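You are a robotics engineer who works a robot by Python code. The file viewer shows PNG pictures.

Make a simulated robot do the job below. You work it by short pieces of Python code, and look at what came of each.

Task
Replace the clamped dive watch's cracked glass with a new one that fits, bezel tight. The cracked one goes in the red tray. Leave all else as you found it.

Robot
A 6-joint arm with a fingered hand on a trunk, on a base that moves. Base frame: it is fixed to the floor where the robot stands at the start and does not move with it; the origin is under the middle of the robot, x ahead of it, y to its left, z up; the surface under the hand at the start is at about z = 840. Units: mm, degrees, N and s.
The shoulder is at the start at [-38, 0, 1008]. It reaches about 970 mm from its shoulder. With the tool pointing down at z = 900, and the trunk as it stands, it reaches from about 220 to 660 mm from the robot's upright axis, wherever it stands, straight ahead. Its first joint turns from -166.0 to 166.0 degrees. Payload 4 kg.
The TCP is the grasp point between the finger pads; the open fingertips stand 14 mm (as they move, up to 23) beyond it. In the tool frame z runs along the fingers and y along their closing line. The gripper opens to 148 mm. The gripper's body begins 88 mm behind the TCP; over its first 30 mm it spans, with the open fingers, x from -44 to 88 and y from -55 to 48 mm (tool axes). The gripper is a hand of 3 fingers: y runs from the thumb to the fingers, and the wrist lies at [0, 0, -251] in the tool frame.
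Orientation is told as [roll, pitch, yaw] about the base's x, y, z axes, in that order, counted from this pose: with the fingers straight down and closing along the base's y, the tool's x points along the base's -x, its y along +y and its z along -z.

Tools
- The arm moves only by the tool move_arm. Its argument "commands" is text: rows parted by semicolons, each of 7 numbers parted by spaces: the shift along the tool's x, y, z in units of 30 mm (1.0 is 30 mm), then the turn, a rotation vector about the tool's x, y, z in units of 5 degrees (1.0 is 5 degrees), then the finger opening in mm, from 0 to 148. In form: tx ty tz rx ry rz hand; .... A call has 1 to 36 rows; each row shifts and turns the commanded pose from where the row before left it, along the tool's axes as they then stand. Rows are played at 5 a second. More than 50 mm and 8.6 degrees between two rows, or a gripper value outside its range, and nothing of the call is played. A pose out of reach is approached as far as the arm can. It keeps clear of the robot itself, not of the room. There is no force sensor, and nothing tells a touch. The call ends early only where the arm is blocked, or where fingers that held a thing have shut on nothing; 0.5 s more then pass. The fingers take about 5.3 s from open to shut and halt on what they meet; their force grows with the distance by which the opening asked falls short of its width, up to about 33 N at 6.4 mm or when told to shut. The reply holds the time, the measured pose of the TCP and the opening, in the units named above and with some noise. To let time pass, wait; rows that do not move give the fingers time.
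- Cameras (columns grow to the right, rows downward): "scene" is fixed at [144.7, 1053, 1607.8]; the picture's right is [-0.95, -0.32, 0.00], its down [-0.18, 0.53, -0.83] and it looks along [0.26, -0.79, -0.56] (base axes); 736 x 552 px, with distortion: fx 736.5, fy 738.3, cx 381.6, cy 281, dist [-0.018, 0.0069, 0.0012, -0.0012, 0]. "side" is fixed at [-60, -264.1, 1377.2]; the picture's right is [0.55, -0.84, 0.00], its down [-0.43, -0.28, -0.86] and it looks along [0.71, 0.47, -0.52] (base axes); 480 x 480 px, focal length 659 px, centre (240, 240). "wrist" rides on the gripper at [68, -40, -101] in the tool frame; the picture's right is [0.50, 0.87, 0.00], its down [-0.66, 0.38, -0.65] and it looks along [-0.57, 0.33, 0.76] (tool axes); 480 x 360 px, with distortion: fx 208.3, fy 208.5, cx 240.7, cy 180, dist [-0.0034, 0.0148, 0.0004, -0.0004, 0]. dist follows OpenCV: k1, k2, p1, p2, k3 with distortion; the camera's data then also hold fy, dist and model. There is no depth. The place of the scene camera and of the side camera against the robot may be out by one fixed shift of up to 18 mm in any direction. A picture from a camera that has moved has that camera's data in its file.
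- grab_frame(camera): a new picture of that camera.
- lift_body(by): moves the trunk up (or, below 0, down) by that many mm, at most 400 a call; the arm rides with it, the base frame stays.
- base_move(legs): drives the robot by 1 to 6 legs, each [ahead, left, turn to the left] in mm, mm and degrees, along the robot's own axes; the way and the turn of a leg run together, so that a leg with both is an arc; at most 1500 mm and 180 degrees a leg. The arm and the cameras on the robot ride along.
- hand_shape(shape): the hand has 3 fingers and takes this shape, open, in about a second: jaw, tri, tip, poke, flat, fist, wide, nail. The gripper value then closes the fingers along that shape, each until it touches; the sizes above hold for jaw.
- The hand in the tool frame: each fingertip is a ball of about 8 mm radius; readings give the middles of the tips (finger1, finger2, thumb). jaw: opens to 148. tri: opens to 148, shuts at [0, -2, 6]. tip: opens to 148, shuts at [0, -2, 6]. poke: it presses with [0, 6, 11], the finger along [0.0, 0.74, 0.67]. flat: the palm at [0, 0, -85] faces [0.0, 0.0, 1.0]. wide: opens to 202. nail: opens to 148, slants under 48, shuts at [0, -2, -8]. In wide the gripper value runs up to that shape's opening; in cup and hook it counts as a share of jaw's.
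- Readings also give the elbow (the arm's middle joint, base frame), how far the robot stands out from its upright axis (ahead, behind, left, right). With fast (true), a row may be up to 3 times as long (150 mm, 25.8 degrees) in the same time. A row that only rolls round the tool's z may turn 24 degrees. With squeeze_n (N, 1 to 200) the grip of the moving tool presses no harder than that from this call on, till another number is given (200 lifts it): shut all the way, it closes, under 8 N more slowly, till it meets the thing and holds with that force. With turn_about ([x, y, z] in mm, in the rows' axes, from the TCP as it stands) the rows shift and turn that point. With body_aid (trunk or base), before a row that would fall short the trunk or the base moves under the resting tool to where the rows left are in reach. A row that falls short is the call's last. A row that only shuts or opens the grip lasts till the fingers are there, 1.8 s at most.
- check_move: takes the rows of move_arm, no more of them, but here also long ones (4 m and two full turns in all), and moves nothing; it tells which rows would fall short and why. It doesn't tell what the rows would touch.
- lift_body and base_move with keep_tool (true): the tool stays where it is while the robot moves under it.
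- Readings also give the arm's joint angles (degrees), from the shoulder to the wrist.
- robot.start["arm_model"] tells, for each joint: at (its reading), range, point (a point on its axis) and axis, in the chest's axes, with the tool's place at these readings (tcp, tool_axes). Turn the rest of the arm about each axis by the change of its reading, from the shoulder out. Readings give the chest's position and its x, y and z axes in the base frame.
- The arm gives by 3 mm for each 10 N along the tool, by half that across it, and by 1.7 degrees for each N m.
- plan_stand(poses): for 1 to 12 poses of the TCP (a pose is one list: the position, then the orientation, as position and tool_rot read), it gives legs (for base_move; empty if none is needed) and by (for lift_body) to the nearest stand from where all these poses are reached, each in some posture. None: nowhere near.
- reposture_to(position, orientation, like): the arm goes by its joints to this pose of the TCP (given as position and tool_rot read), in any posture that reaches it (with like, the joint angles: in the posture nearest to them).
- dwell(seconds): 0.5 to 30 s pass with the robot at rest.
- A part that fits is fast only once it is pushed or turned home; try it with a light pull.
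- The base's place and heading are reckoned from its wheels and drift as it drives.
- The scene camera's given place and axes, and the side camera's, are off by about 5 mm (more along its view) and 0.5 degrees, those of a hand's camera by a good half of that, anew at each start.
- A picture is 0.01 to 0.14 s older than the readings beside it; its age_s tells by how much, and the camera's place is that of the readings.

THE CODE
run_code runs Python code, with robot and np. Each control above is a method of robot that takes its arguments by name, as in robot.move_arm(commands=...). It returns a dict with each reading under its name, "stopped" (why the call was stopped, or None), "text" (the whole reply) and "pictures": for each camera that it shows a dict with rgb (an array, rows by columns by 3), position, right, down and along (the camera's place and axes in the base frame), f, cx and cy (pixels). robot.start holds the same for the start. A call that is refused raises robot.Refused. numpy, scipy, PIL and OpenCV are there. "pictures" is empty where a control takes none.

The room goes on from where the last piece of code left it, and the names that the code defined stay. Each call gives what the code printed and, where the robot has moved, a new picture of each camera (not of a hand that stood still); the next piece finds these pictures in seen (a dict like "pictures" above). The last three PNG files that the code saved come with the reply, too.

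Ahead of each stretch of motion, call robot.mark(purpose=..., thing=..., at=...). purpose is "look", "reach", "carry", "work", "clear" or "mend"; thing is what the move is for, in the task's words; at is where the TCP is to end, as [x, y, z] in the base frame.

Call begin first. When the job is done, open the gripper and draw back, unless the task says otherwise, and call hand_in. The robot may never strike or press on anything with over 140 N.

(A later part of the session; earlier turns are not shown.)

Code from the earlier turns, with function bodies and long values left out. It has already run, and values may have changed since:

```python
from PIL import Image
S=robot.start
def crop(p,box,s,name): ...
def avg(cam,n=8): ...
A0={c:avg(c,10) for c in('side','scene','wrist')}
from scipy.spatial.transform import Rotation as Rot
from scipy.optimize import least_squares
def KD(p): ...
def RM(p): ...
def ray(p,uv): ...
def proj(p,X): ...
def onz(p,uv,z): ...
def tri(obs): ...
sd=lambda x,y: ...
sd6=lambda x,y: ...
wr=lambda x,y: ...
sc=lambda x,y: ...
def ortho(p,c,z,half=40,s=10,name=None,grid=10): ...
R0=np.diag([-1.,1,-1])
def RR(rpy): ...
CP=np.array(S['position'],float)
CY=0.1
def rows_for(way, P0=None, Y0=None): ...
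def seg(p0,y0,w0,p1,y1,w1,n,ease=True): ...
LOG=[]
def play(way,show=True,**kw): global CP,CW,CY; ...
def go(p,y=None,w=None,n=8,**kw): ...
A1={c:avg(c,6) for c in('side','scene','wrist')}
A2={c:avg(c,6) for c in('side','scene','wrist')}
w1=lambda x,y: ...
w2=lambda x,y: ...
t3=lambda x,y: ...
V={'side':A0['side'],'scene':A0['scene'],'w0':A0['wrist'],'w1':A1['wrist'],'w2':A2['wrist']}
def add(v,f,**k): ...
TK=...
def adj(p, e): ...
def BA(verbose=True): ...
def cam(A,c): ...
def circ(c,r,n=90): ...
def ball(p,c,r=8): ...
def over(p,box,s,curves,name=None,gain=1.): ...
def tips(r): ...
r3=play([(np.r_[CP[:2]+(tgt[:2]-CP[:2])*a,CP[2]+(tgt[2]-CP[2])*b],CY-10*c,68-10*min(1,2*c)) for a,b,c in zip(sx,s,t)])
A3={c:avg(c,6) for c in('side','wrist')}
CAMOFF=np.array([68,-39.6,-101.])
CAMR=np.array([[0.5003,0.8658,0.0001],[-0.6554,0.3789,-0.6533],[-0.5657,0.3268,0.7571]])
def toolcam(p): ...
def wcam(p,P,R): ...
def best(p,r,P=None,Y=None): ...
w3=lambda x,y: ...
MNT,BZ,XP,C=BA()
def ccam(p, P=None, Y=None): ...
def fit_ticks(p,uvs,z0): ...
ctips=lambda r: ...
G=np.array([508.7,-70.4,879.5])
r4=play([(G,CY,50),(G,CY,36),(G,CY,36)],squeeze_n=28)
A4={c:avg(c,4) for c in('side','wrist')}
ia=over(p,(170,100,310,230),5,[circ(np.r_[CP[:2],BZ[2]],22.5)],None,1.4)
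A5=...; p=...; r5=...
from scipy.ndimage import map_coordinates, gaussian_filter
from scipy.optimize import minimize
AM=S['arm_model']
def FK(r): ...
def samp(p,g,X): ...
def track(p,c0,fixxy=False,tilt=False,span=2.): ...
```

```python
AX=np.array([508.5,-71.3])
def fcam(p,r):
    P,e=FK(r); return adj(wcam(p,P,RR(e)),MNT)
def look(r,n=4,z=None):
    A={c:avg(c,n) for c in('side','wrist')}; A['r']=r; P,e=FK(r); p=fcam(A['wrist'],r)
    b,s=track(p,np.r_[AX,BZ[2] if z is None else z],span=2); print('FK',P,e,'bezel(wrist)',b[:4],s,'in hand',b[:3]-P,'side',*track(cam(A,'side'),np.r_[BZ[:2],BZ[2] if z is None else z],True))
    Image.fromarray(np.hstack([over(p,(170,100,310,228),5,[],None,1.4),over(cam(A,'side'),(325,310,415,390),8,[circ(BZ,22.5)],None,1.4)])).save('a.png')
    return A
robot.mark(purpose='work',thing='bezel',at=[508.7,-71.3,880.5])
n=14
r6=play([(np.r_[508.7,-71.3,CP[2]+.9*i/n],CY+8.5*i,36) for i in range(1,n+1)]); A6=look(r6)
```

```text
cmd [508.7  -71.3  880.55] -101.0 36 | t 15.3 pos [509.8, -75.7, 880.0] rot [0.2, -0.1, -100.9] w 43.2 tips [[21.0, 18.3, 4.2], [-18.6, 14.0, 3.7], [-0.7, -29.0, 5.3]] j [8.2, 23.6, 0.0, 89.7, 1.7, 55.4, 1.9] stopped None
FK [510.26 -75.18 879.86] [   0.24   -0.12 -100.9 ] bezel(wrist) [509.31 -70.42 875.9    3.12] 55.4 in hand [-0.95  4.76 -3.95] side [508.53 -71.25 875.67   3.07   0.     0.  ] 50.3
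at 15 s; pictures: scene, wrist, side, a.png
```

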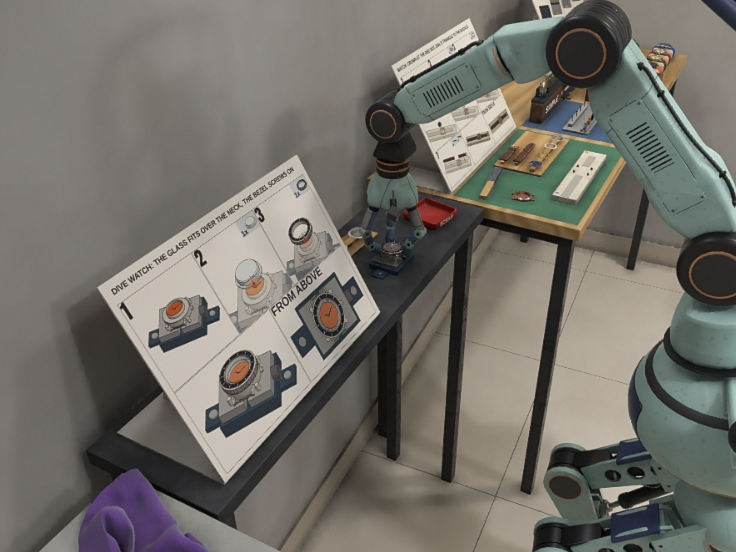

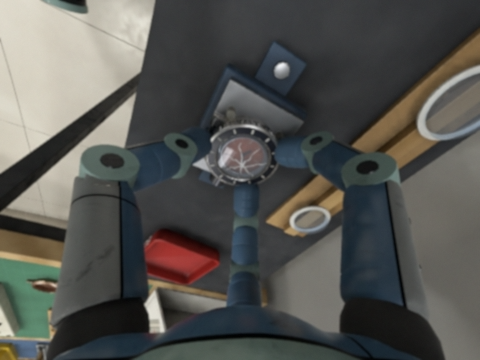

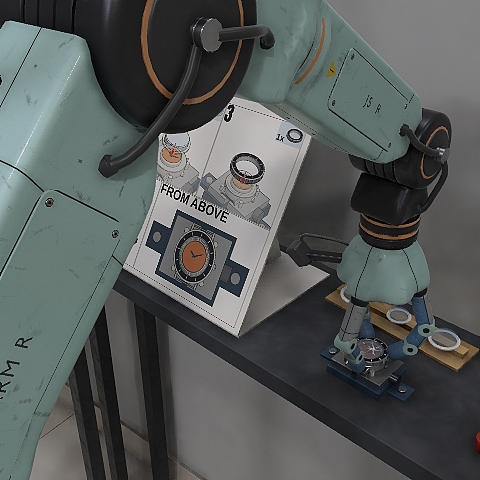

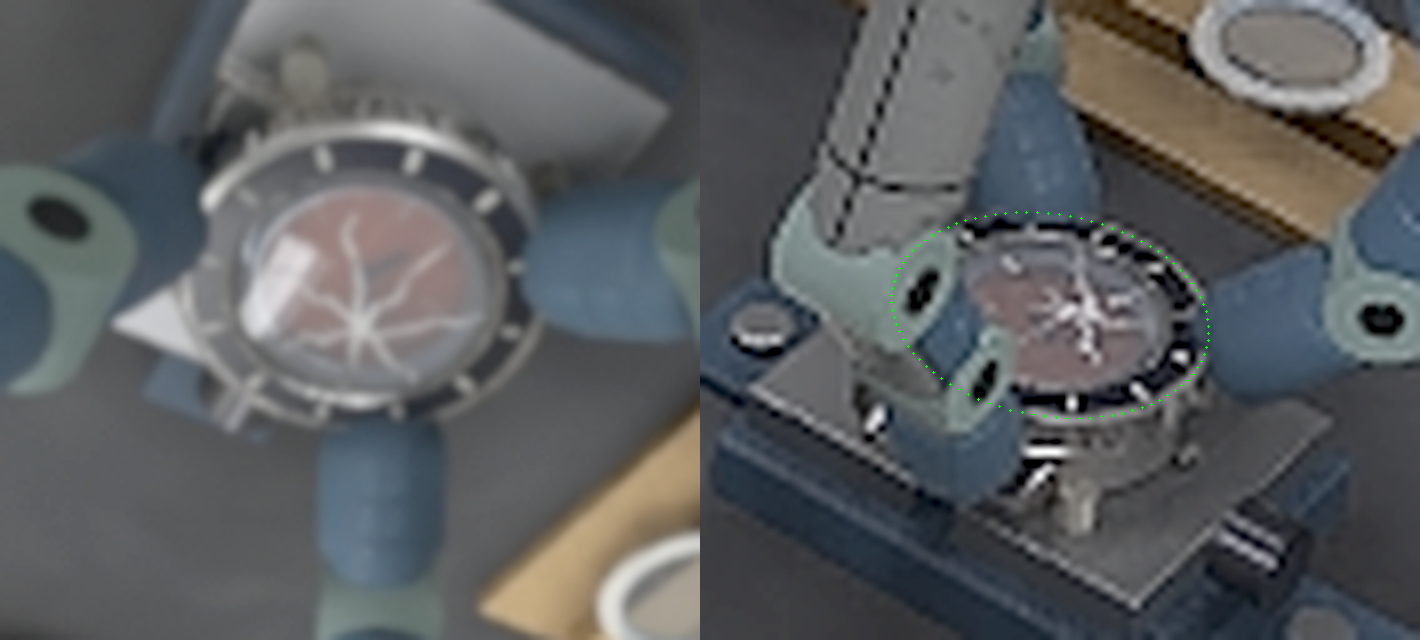

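```python
def ftips(r):
    P,e=FK(r); return P+np.array(r['fingertips'])@RR(e).T
ims=[];ims2=[]
for A,r in((A3,r3),(A4,r4),(A5,r5),(A6,r6)):
    T=ftips(r); d=T[:,:2]-AX; print(np.linalg.norm(d,axis=1),np.degrees(np.arctan2(d[:,1],d[:,0])),T[:,2],r['grip_width'])
    p=fcam(A['wrist'],r); ims.append(over(p,(170,100,310,228),5,[ball(p,t) for t in T],None,1.5))
    p=cam(A,'side'); ims2.append(over(p,(325,310,415,390),8,[ball(p,t) for t in T],None,1.5))
g4=lambda i,n:Image.fromarray(np.vstack([np.hstack(i[:2]),np.hstack(i[2:])])).save(n)
g4(ims,'a.png');g4(ims2,'b.png')
sc6=avg('scene',8); over(sc6,(345,205,440,290),11,[],'c.png',1.5)
print(r6['text'])
```

```text
[38.79 36.87 36.43] [-110.32  132.72    7.41] [874.67 874.12 874.7 ] 57.6
[26.32 28.22 27.69] [-108.91  129.52    8.86] [874.39 874.63 873.83] 43.9
[26.92 27.81 28.08] [-68.8  167.33  54.73] [874.65 876.22 874.51] 42.9
[27.17 27.56 26.85] [ 29.23 -64.18 178.09] [875.69 876.26 874.44] 43.2
clock: 15.3
position: [509.8, -75.7, 880.0]
tool_rot: [0.2, -0.1, -100.9]
grip_width: 43.2
shape: jaw
fingertips: [[21.0, 18.3, 4.2], [-18.6, 14.0, 3.7], [-0.7, -29.0, 5.3]]
joint angles: [8.2, 23.6, 0.0, 89.7, 1.7, 55.4, 1.9]
elbow: [203.8, -24.3, 1294.0]
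joints allow a turn about the tool's z of: [170.0, -170.0]
trunk travel left (down, up): [-157.0, 159.0]
robot x, y, heading: [3.8, -3.2, -0.1]
stands out: [564.0, 315.0, 342.0, 260.0]
chest position: [-66.2, -0.7, 1013.9]
chest axes: [[0.981, 0.0002, -0.1939], [-0.0001, 1.0, 0.0009], [0.1939, -0.0009, 0.981]]
at 15 s; pictures: a.png, b.png, c.png
```

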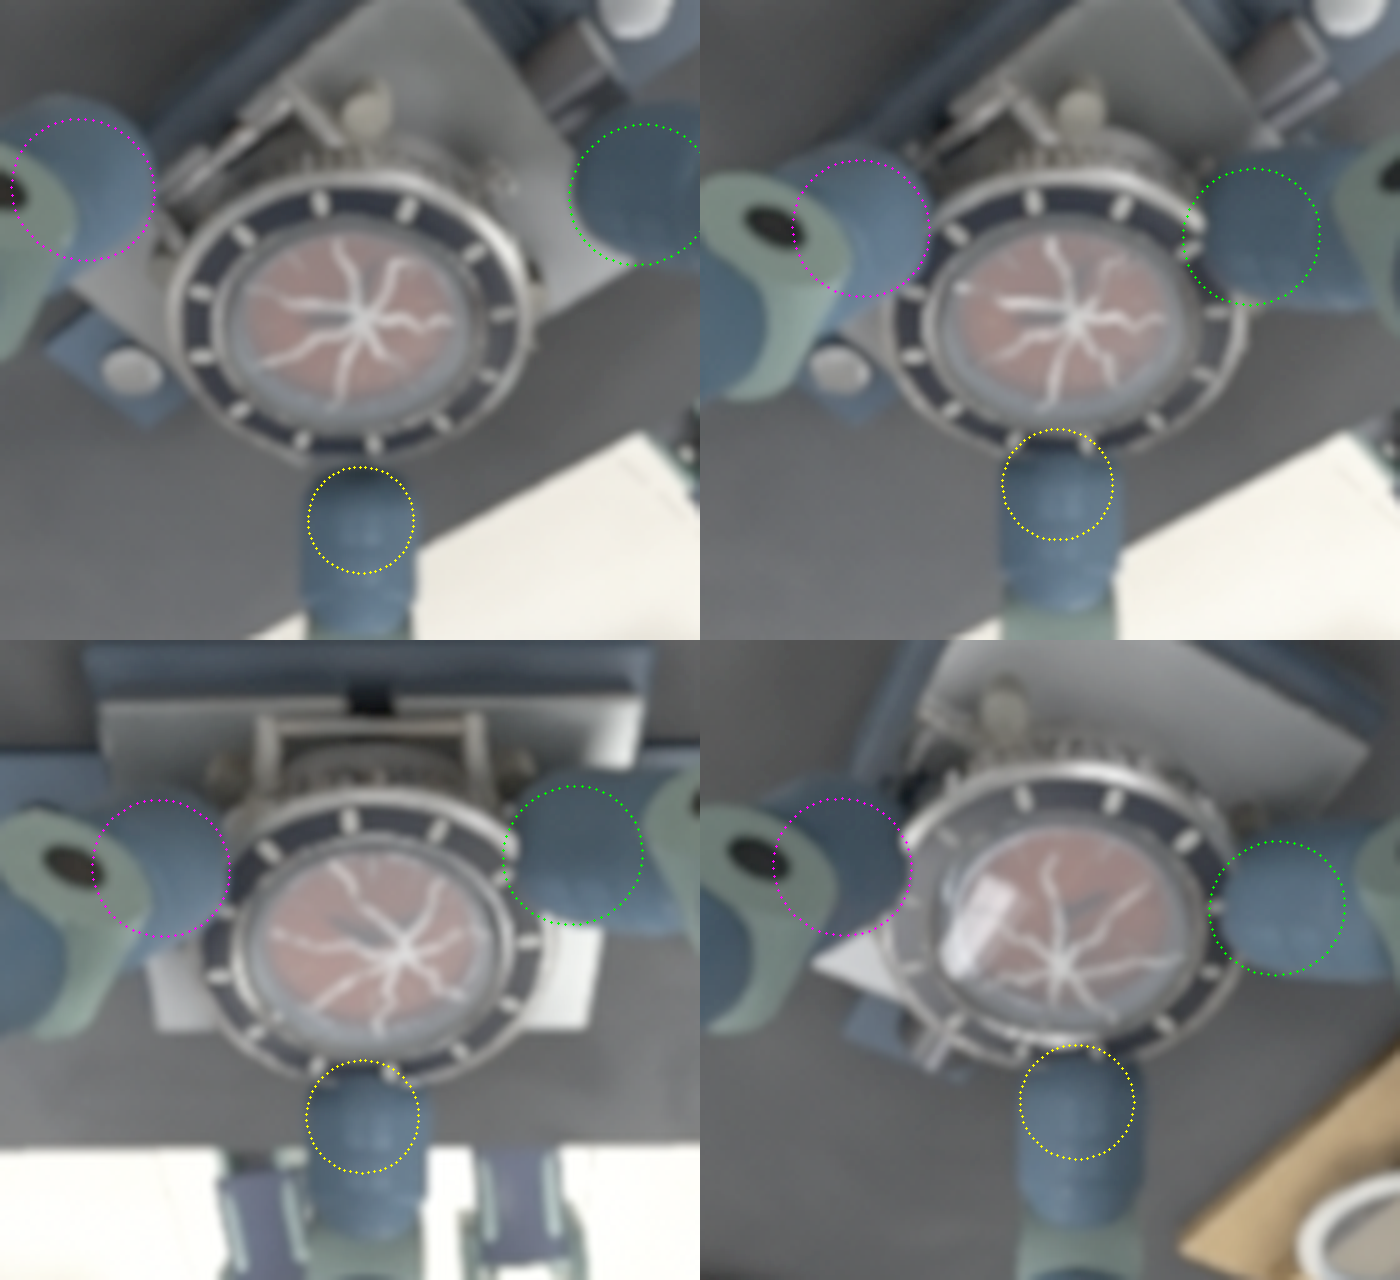

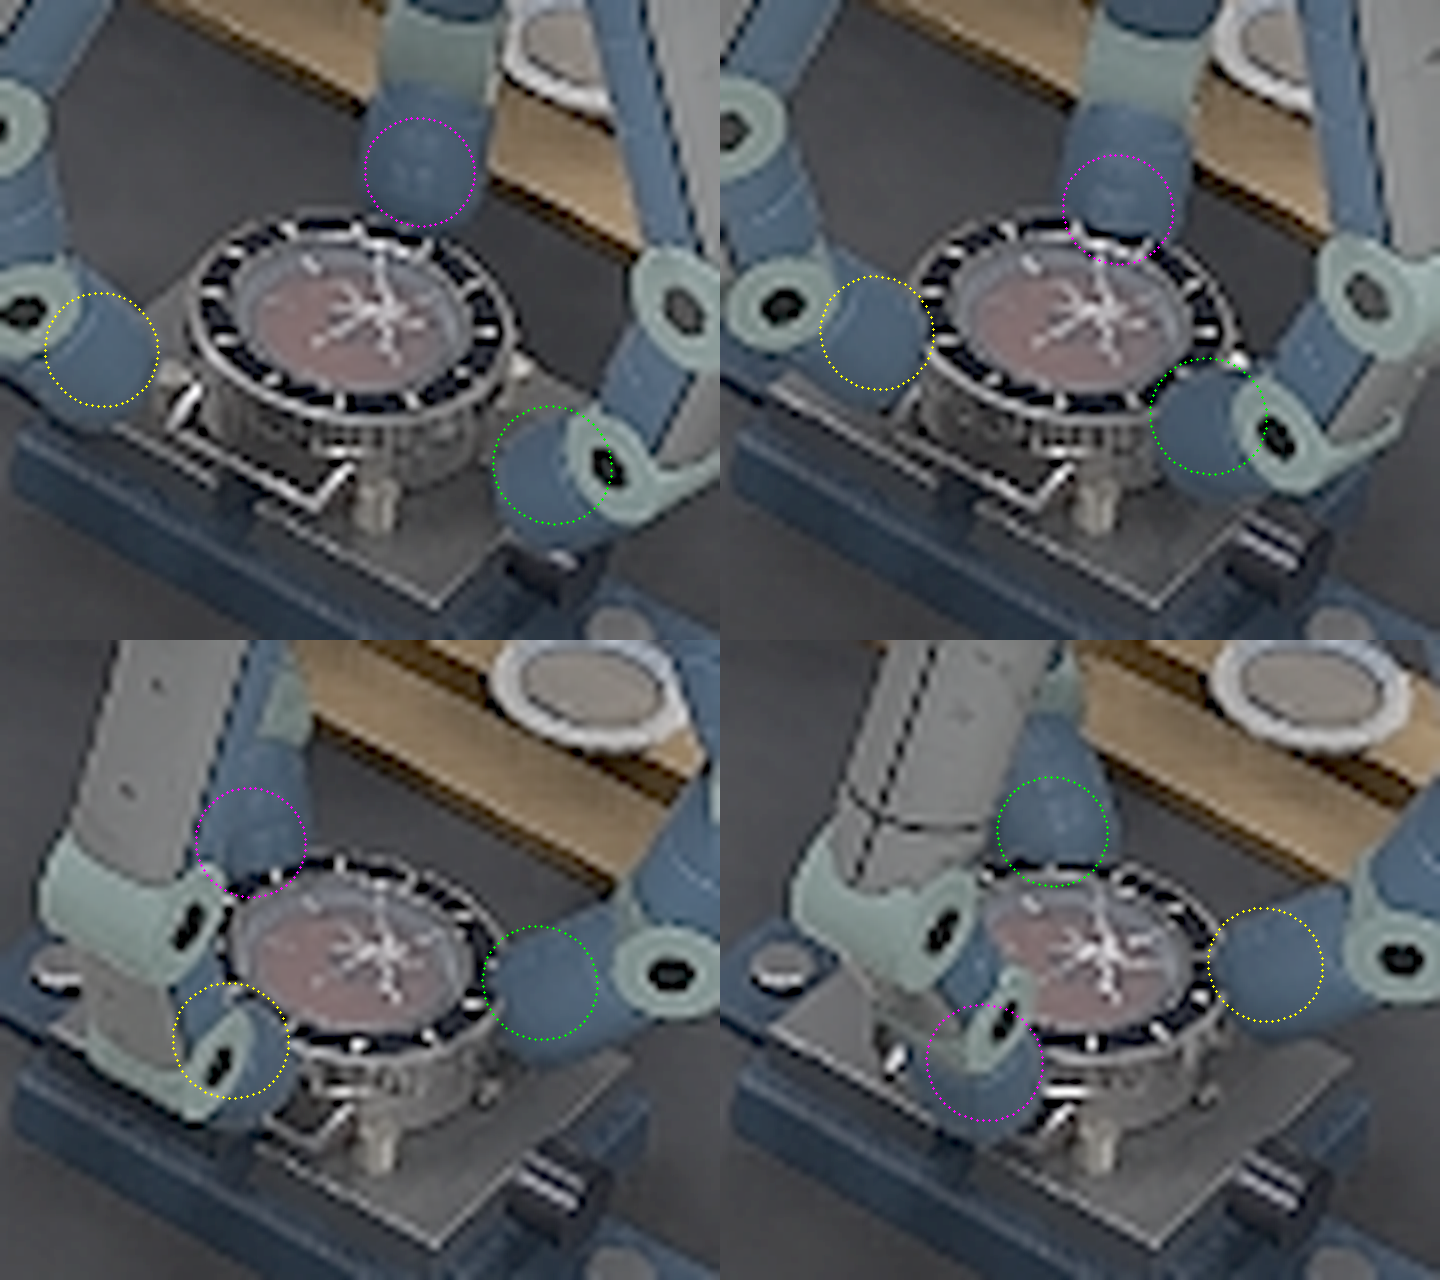

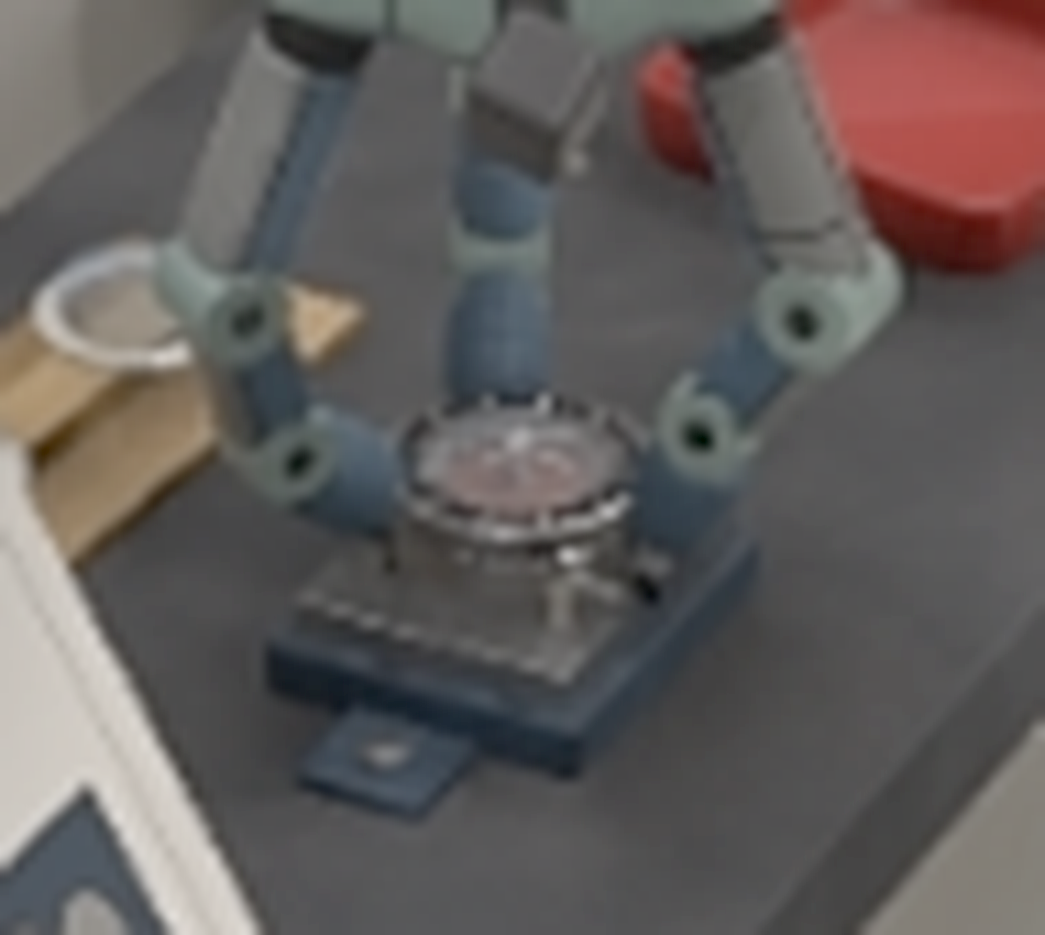

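```python
robot.mark(purpose='work',thing='bezel',at=[508.7,-71.3,881.5])
n=8
r7=play([(np.r_[508.7,-71.3,CP[2]+.9*i/n],CY+8.5*i,36) for i in range(1,n+1)],squeeze_n=12); A7=look(r7)
def ptips(r):
    T=ftips(r); d=T[:,:2]-AX; print('tips r',np.linalg.norm(d,axis=1),'ang',np.degrees(np.arctan2(d[:,1],d[:,0])),'z',T[:,2])
ptips(r7)
```

```text
cmd [508.7  -71.3  881.45] -33.0 36 | t 17.4 pos [507.9, -71.2, 880.7] rot [0.0, 0.2, -32.9] w 43.5 tips [[25.4, 12.7, 5.2], [-24.6, 13.3, 5.2], [-0.5, -27.8, 5.7]] j [7.9, 23.5, 0.0, 89.7, 1.9, 55.9, -65.9] stopped None
FK [508.04 -70.97 881.02] [ -0.03   0.16 -32.91] bezel(wrist) [507.85 -70.46 875.89   1.96] 73.8 in hand [-0.19  0.51 -5.13] side [508.53 -71.25 875.71   1.49   0.     0.  ] 65.0
tips r [28.93 27.46 27.78] ang [ 121.     -3.89 -123.09] z [875.88 875.74 875.33]
at 17 s; pictures: scene, wrist, side, a.png
```

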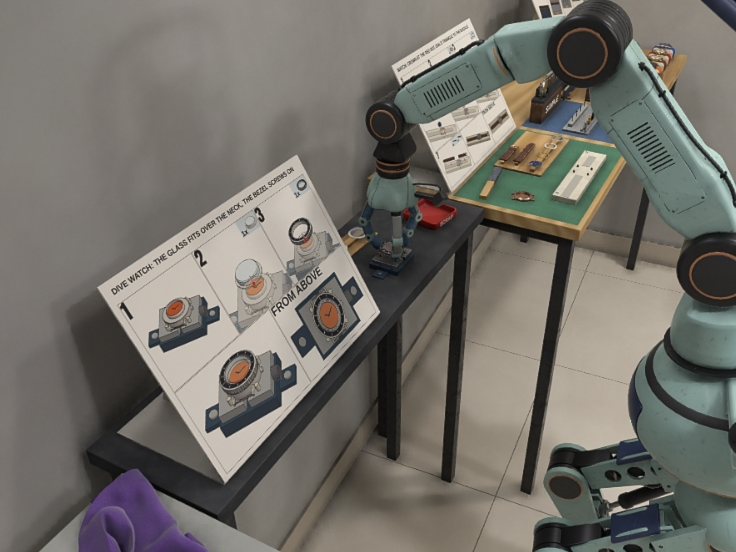

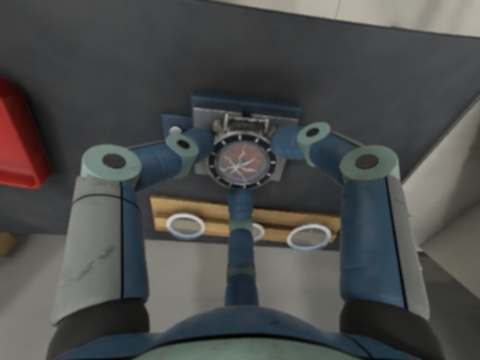

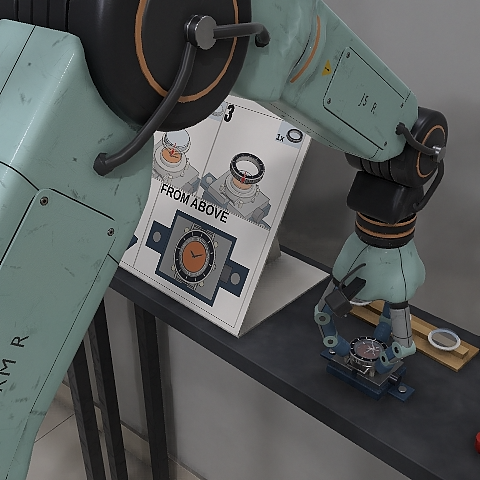

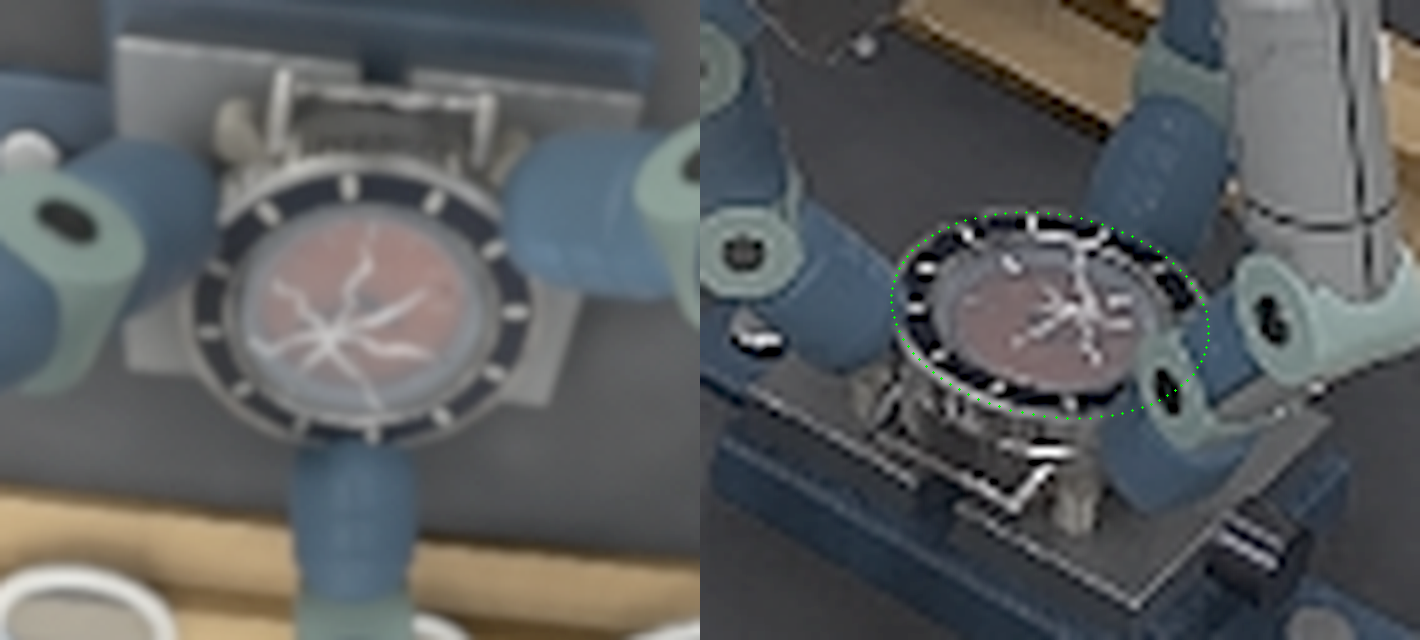

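```python
robot.mark(purpose='work',thing='bezel',at=[508.7,-71.3,882.3])
n=12
r8=play([(np.r_[508.7,-71.3,CP[2]+.9*(i/n)**2],CY+8.2*i,36) for i in range(1,n+1)]); A8=look(r8); ptips(r8)
```

```text
cmd [508.7  -71.3  882.35] 65.4 36 | t 20.1 pos [507.9, -70.8, 881.2] rot [0.5, 0.0, 65.5] w 42.4 tips [[25.4, 12.7, 5.2], [-24.6, 14.3, 4.9], [0.4, -27.6, 5.5]] j [7.9, 23.6, 0.0, 89.3, 2.0, 56.3, -164.4] stopped None
FK [508.79 -70.67 882.38] [ 0.27 -0.05 65.54] bezel(wrist) [508.36 -70.68 876.78  10.54] 67.0 in hand [-0.43 -0.01 -5.6 ] side [508.53 -71.25 875.94   9.03   0.     0.  ] 39.3
tips r [27.78 29.07 27.58] ang [-141.72   95.05  -23.83] z [877.22 877.57 876.75]
at 20 s; pictures: scene, wrist, side, a.png
```

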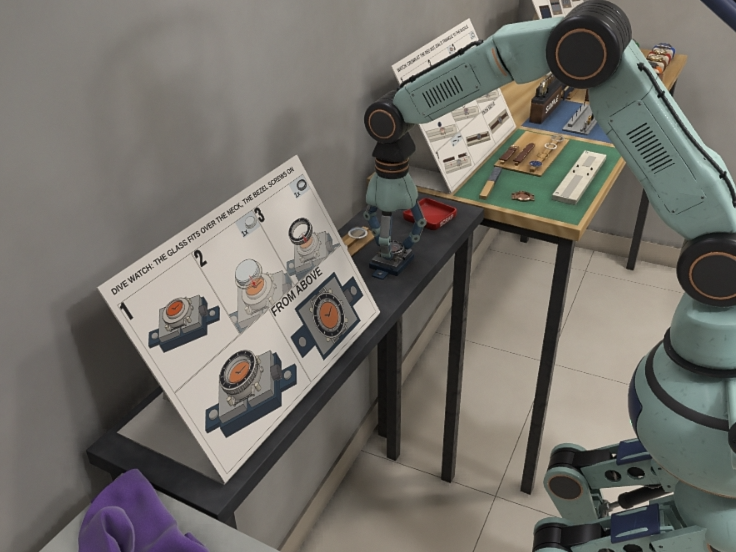

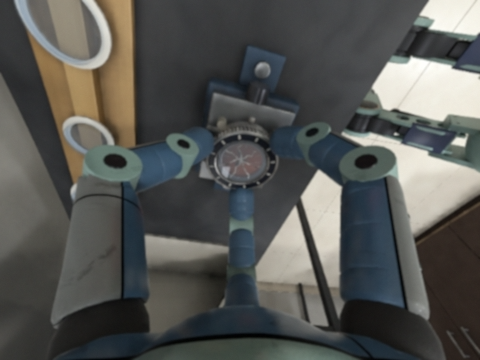

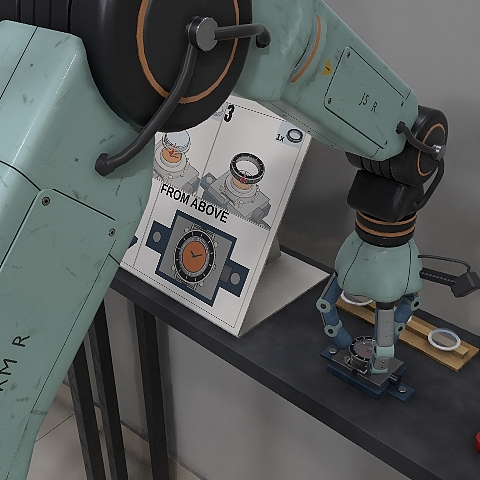

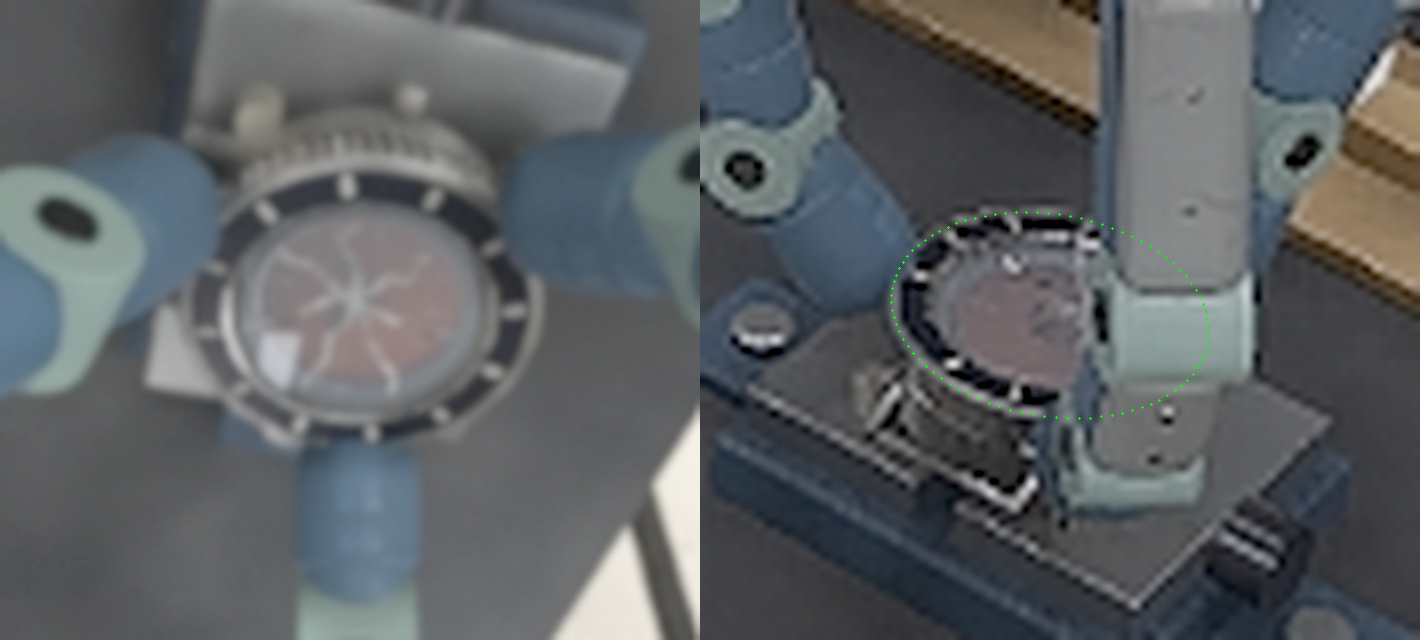

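```python
robot.mark(purpose='work',thing='bezel',at=[508.7,-71.3,884.3])
r9=go(CP+[0,0,2],n=2); A9=look(r9); ptips(r9)
```

```text
cmd [508.7  -71.3  884.35] 65.4 36.0 | t 20.9 pos [507.7, -70.1, 882.3] rot [0.5, -0.1, 65.5] w 42.6 tips [[25.4, 12.7, 5.2], [-24.8, 14.0, 5.2], [0.4, -27.6, 5.5]] j [7.9, 23.6, 0.0, 89.3, 2.1, 56.5, -164.4] stopped None
FK [508.12 -70.17 882.17] [ 0.5  -0.08 65.48] bezel(wrist) [507.67 -70.15 875.85  10.48] 63.8 in hand [-0.45  0.02 -6.32] side [508.53 -71.25 876.01   9.85   0.     0.  ] 39.7
tips r [28.02 29.67 26.74] ang [-143.46   95.54  -23.5 ] z [877.05 877.13 876.44]
at 21 s; pictures: scene, wrist, side, a.png
```

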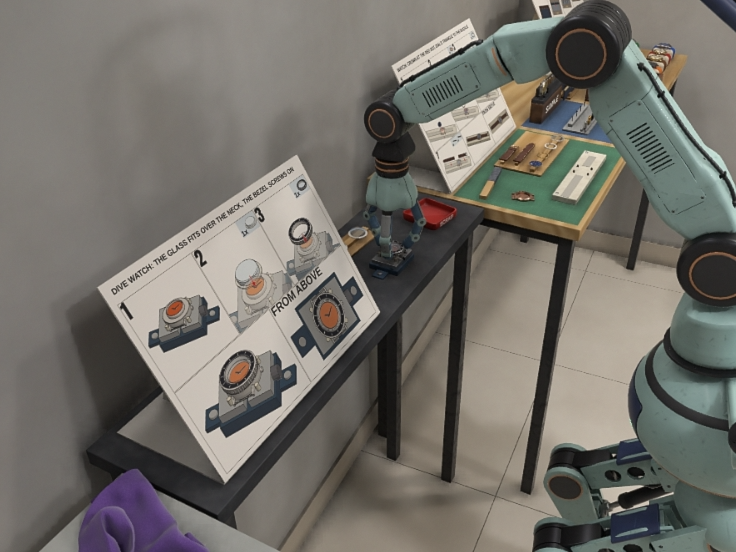

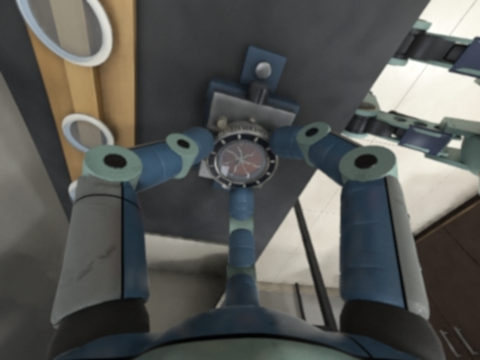

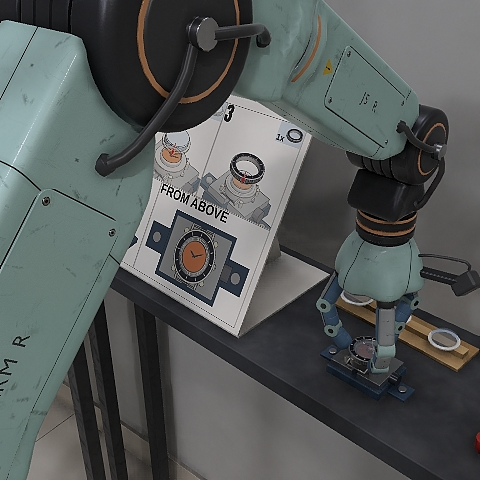

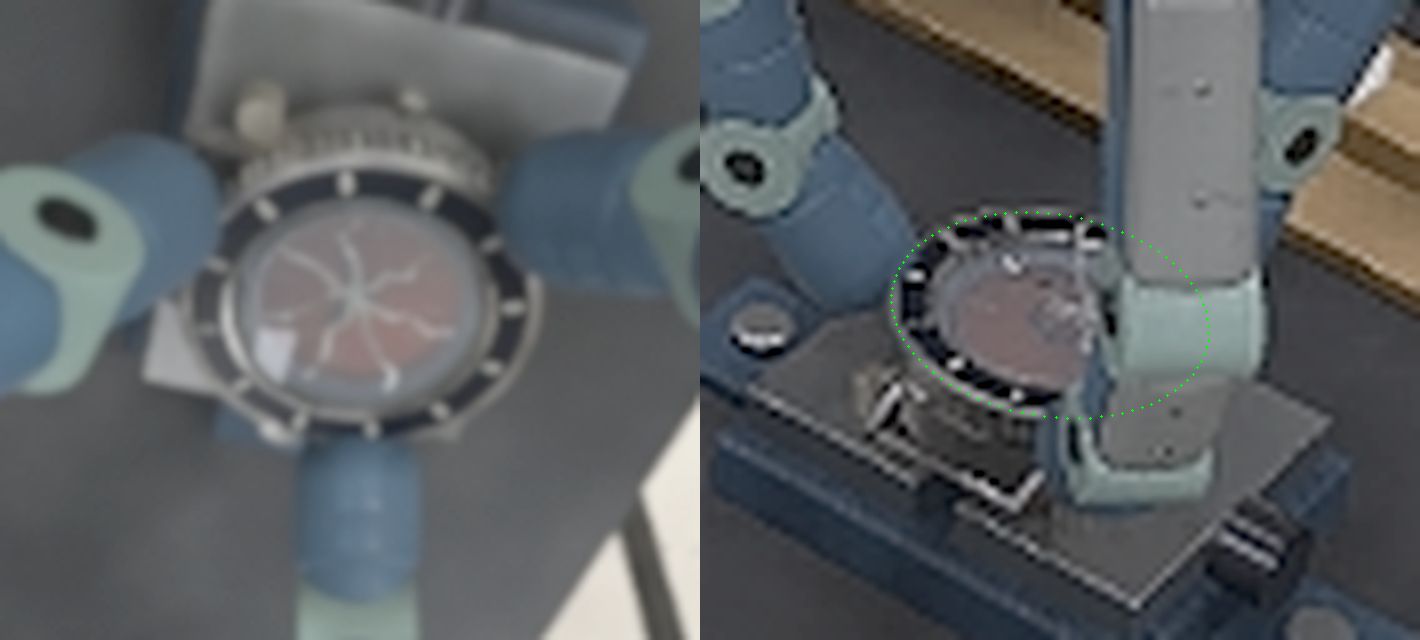

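```python
def roll(y1,w,step=22.):
    n=int(np.ceil(abs(y1-CY)/step)); return [(CP.copy(),CY+(y1-CY)*i/n,w) for i in range(1,n+1)]
G=np.array([508.7,-71.3,881.0])
robot.mark(purpose='reach',thing='bezel',at=list(G))
n=15; y0=CY
way=[(CP-[0,0,2],CY,36),(CP-[0,0,2],CY,56),(G,CY-8,56)]+[(G,y0-8+(-260-y0+8)*i/n,56) for i in range(1,n+1)]+[(G,-260,36),(G,-260,36)]
r10=play(way,squeeze_n=14); A10=look(r10); ptips(r10)
robot.mark(purpose='work',thing='bezel',at=[508.7,-71.3,882.5])
n=14
r11=play([(G+[0,0,1.5*(i/n)**2],-260+8.5*i,36) for i in range(1,n+1)]); A11=look(r11); ptips(r11)
```

```text
cmd [508.7 -71.3 881. ] -260 36 | t 26.8 pos [508.2, -71.8, 880.6] rot [0.1, 0.0, 100.1] w 43.6 tips [[23.0, 13.1, 5.7], [-23.9, 15.7, 4.6], [0.0, -28.4, 4.4]] j [8.0, 23.5, 0.0, 89.8, 1.8, 55.7, 161.1] stopped None
FK [507.83 -72.65 880.62] [  0.05   0.03 100.04] bezel(wrist) [507.97 -71.91 876.62  10.38] 74.0 in hand [ 0.14  0.74 -4.  ] side [508.53 -71.25 876.08  10.57   0.     0.  ] 64.3
tips r [27.97 28.11 27.53] ang [-109.99  136.23    7.51] z [874.95 876.02 876.2 ]
cmd [508.7 -71.3 882.5] -141.0 36 | t 30.1 pos [508.3, -70.6, 881.0] rot [0.1, -0.1, -140.9] w 42.8 tips [[22.6, 14.2, 5.6], [-23.9, 15.7, 4.6], [0.0, -28.4, 4.4]] j [7.8, 23.5, 0.0, 89.6, 1.7, 55.9, 42.2] stopped None
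FK [508.96 -70.78 881.47] [   0.02   -0.13 -140.8 ] bezel(wrist) [508.78 -70.8  877.2    8.93] 53.7 in hand [-0.19 -0.02 -4.27] side [508.53 -71.25 876.68   8.73   0.     0.  ] 67.8
tips r [27.21 27.97 28.51] ang [   8.   -106.92  127.84] z [875.82 876.93 877.06]
at 30 s; pictures: scene, wrist, side, a.png
```

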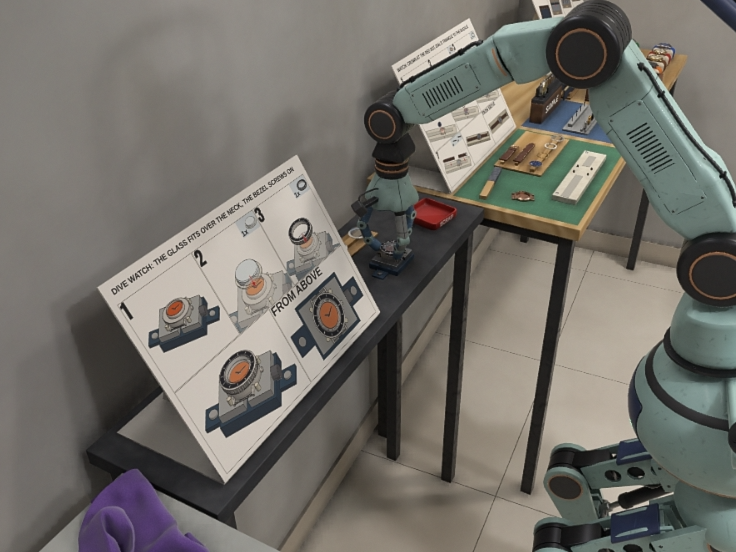

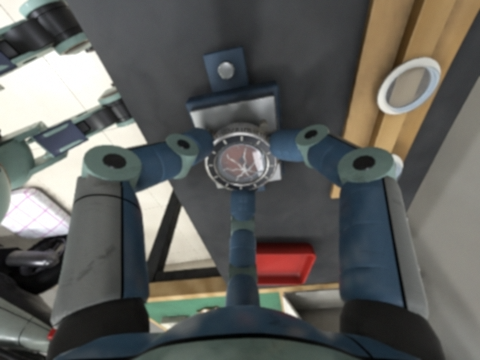

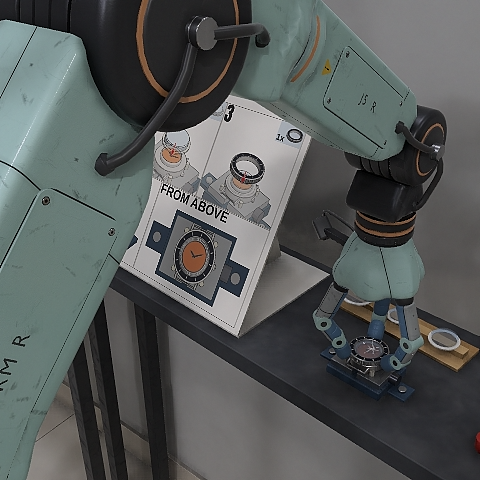

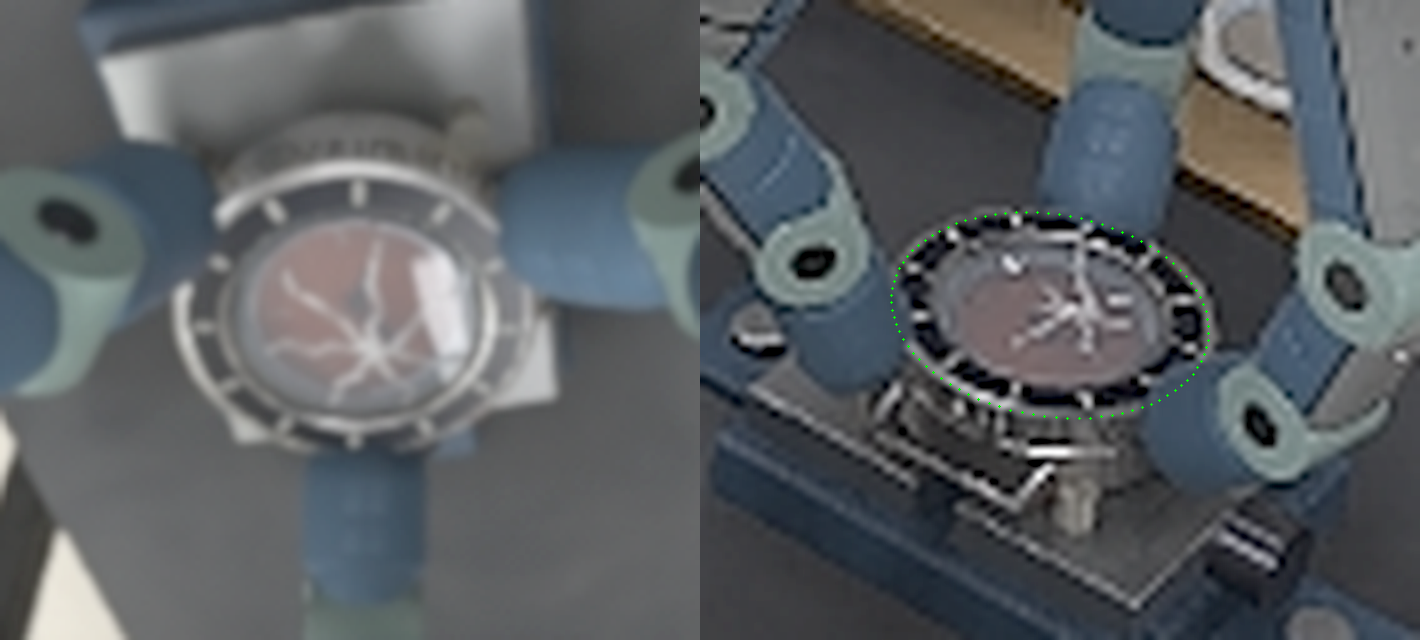

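```python
robot.mark(purpose='work',thing='bezel',at=[508.7,-71.3,884.3])
n=14; P0=CP.copy(); y0=CY
r12=play([(P0+[0,0,1.8*(i/n)**2],y0+8.5*i,36) for i in range(1,n+1)]); A12=look(r12,z=877.5); ptips(r12)
```

```text
cmd [508.7 -71.3 884.3] -22.0 36 | t 33.3 pos [507.4, -70.0, 881.4] rot [-0.1, 0.2, -21.7] w 41.7 tips [[22.6, 14.2, 5.6], [-24.1, 16.3, 5.8], [0.1, -26.9, 5.3]] j [7.9, 23.4, 0.0, 89.7, 1.8, 56.1, -76.9] stopped None
FK [507.09 -71.11 882.16] [ -0.1    0.23 -21.86] bezel(wrist) [507.71 -70.76 876.86   7.58] 75.0 in hand [ 0.62  0.35 -5.3 ] side [508.53 -71.25 876.73   6.84   0.     0.  ] 67.6
tips r [27.71 27.74 27.3 ] ang [ 128.17   13.23 -115.01] z [876.63 876.24 876.91]
at 33 s; pictures: scene, wrist, side, a.png
```

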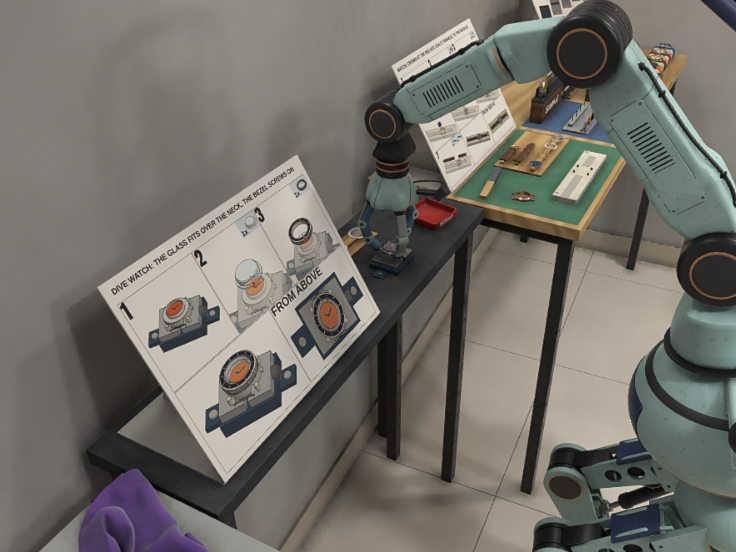

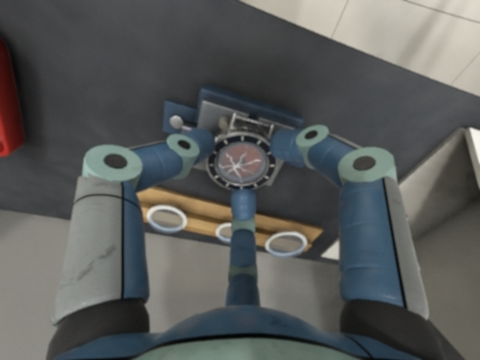

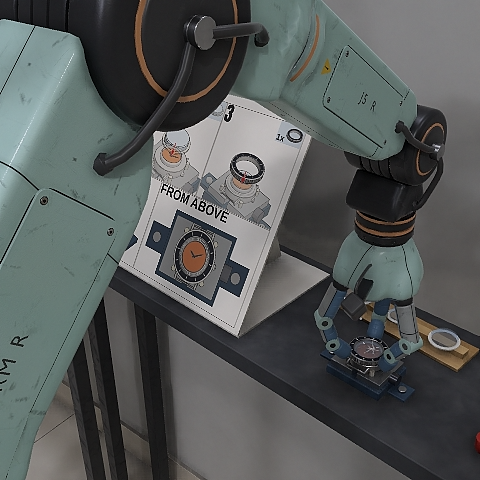

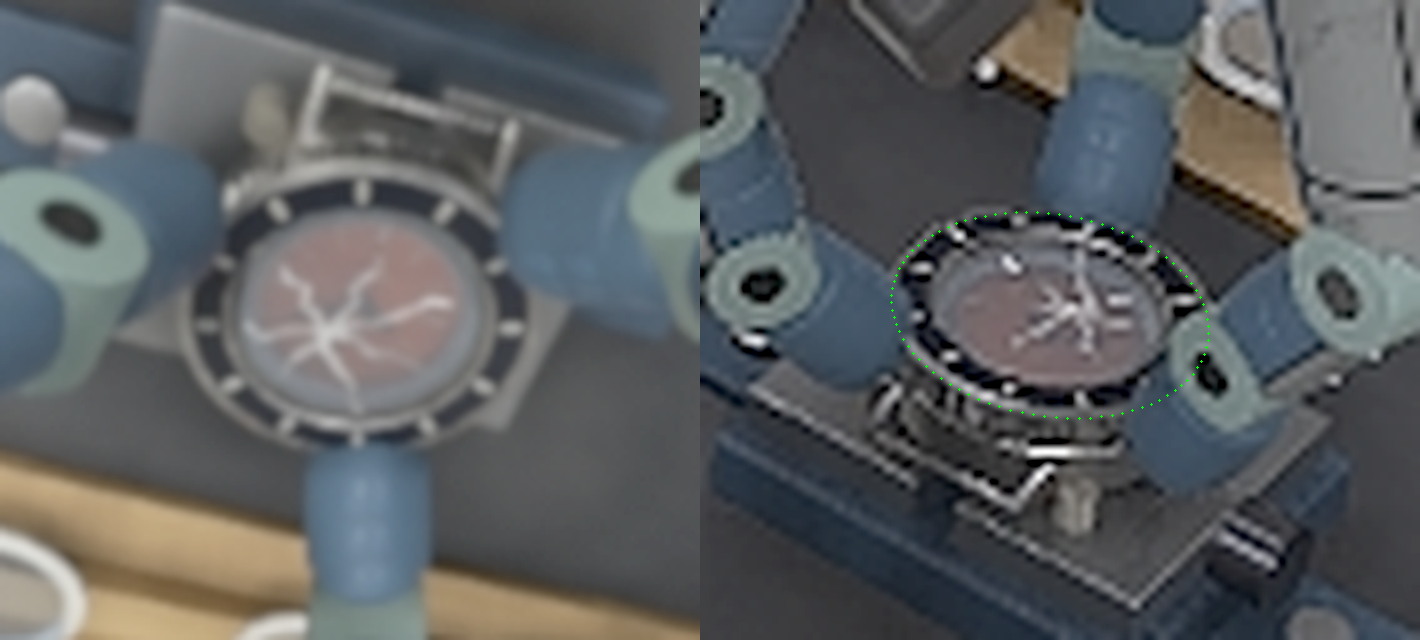

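```python
robot.mark(purpose='work',thing='bezel',at=[508.7,-71.3,884.3])
r13=play(roll(66,36,9)); A13=look(r13,z=877.5); ptips(r13)
```

```text
cmd [508.7 -71.3 884.3] 66.0 36 | t 35.6 pos [508.5, -71.6, 883.7] rot [0.2, 0.0, 66.0] w 41.2 tips [[22.6, 14.2, 5.6], [-25.3, 15.1, 5.9], [0.7, -28.0, 6.4]] j [8.0, 23.3, 0.0, 89.7, 2.0, 56.1, -165.0] stopped None
FK [507.47 -71.95 882.99] [ 0.19 -0.08 66.03] bezel(wrist) [507.78 -71.33 877.44   5.14] 63.1 in hand [ 0.32  0.62 -5.56] side [508.53 -71.25 876.44   2.75   0.     0.  ] 30.6
tips r [27.91 28.98 27.35] ang [-146.23   99.07  -27.54] z [877.41 877.18 876.5 ]
at 36 s; pictures: scene, wrist, side, a.png
```

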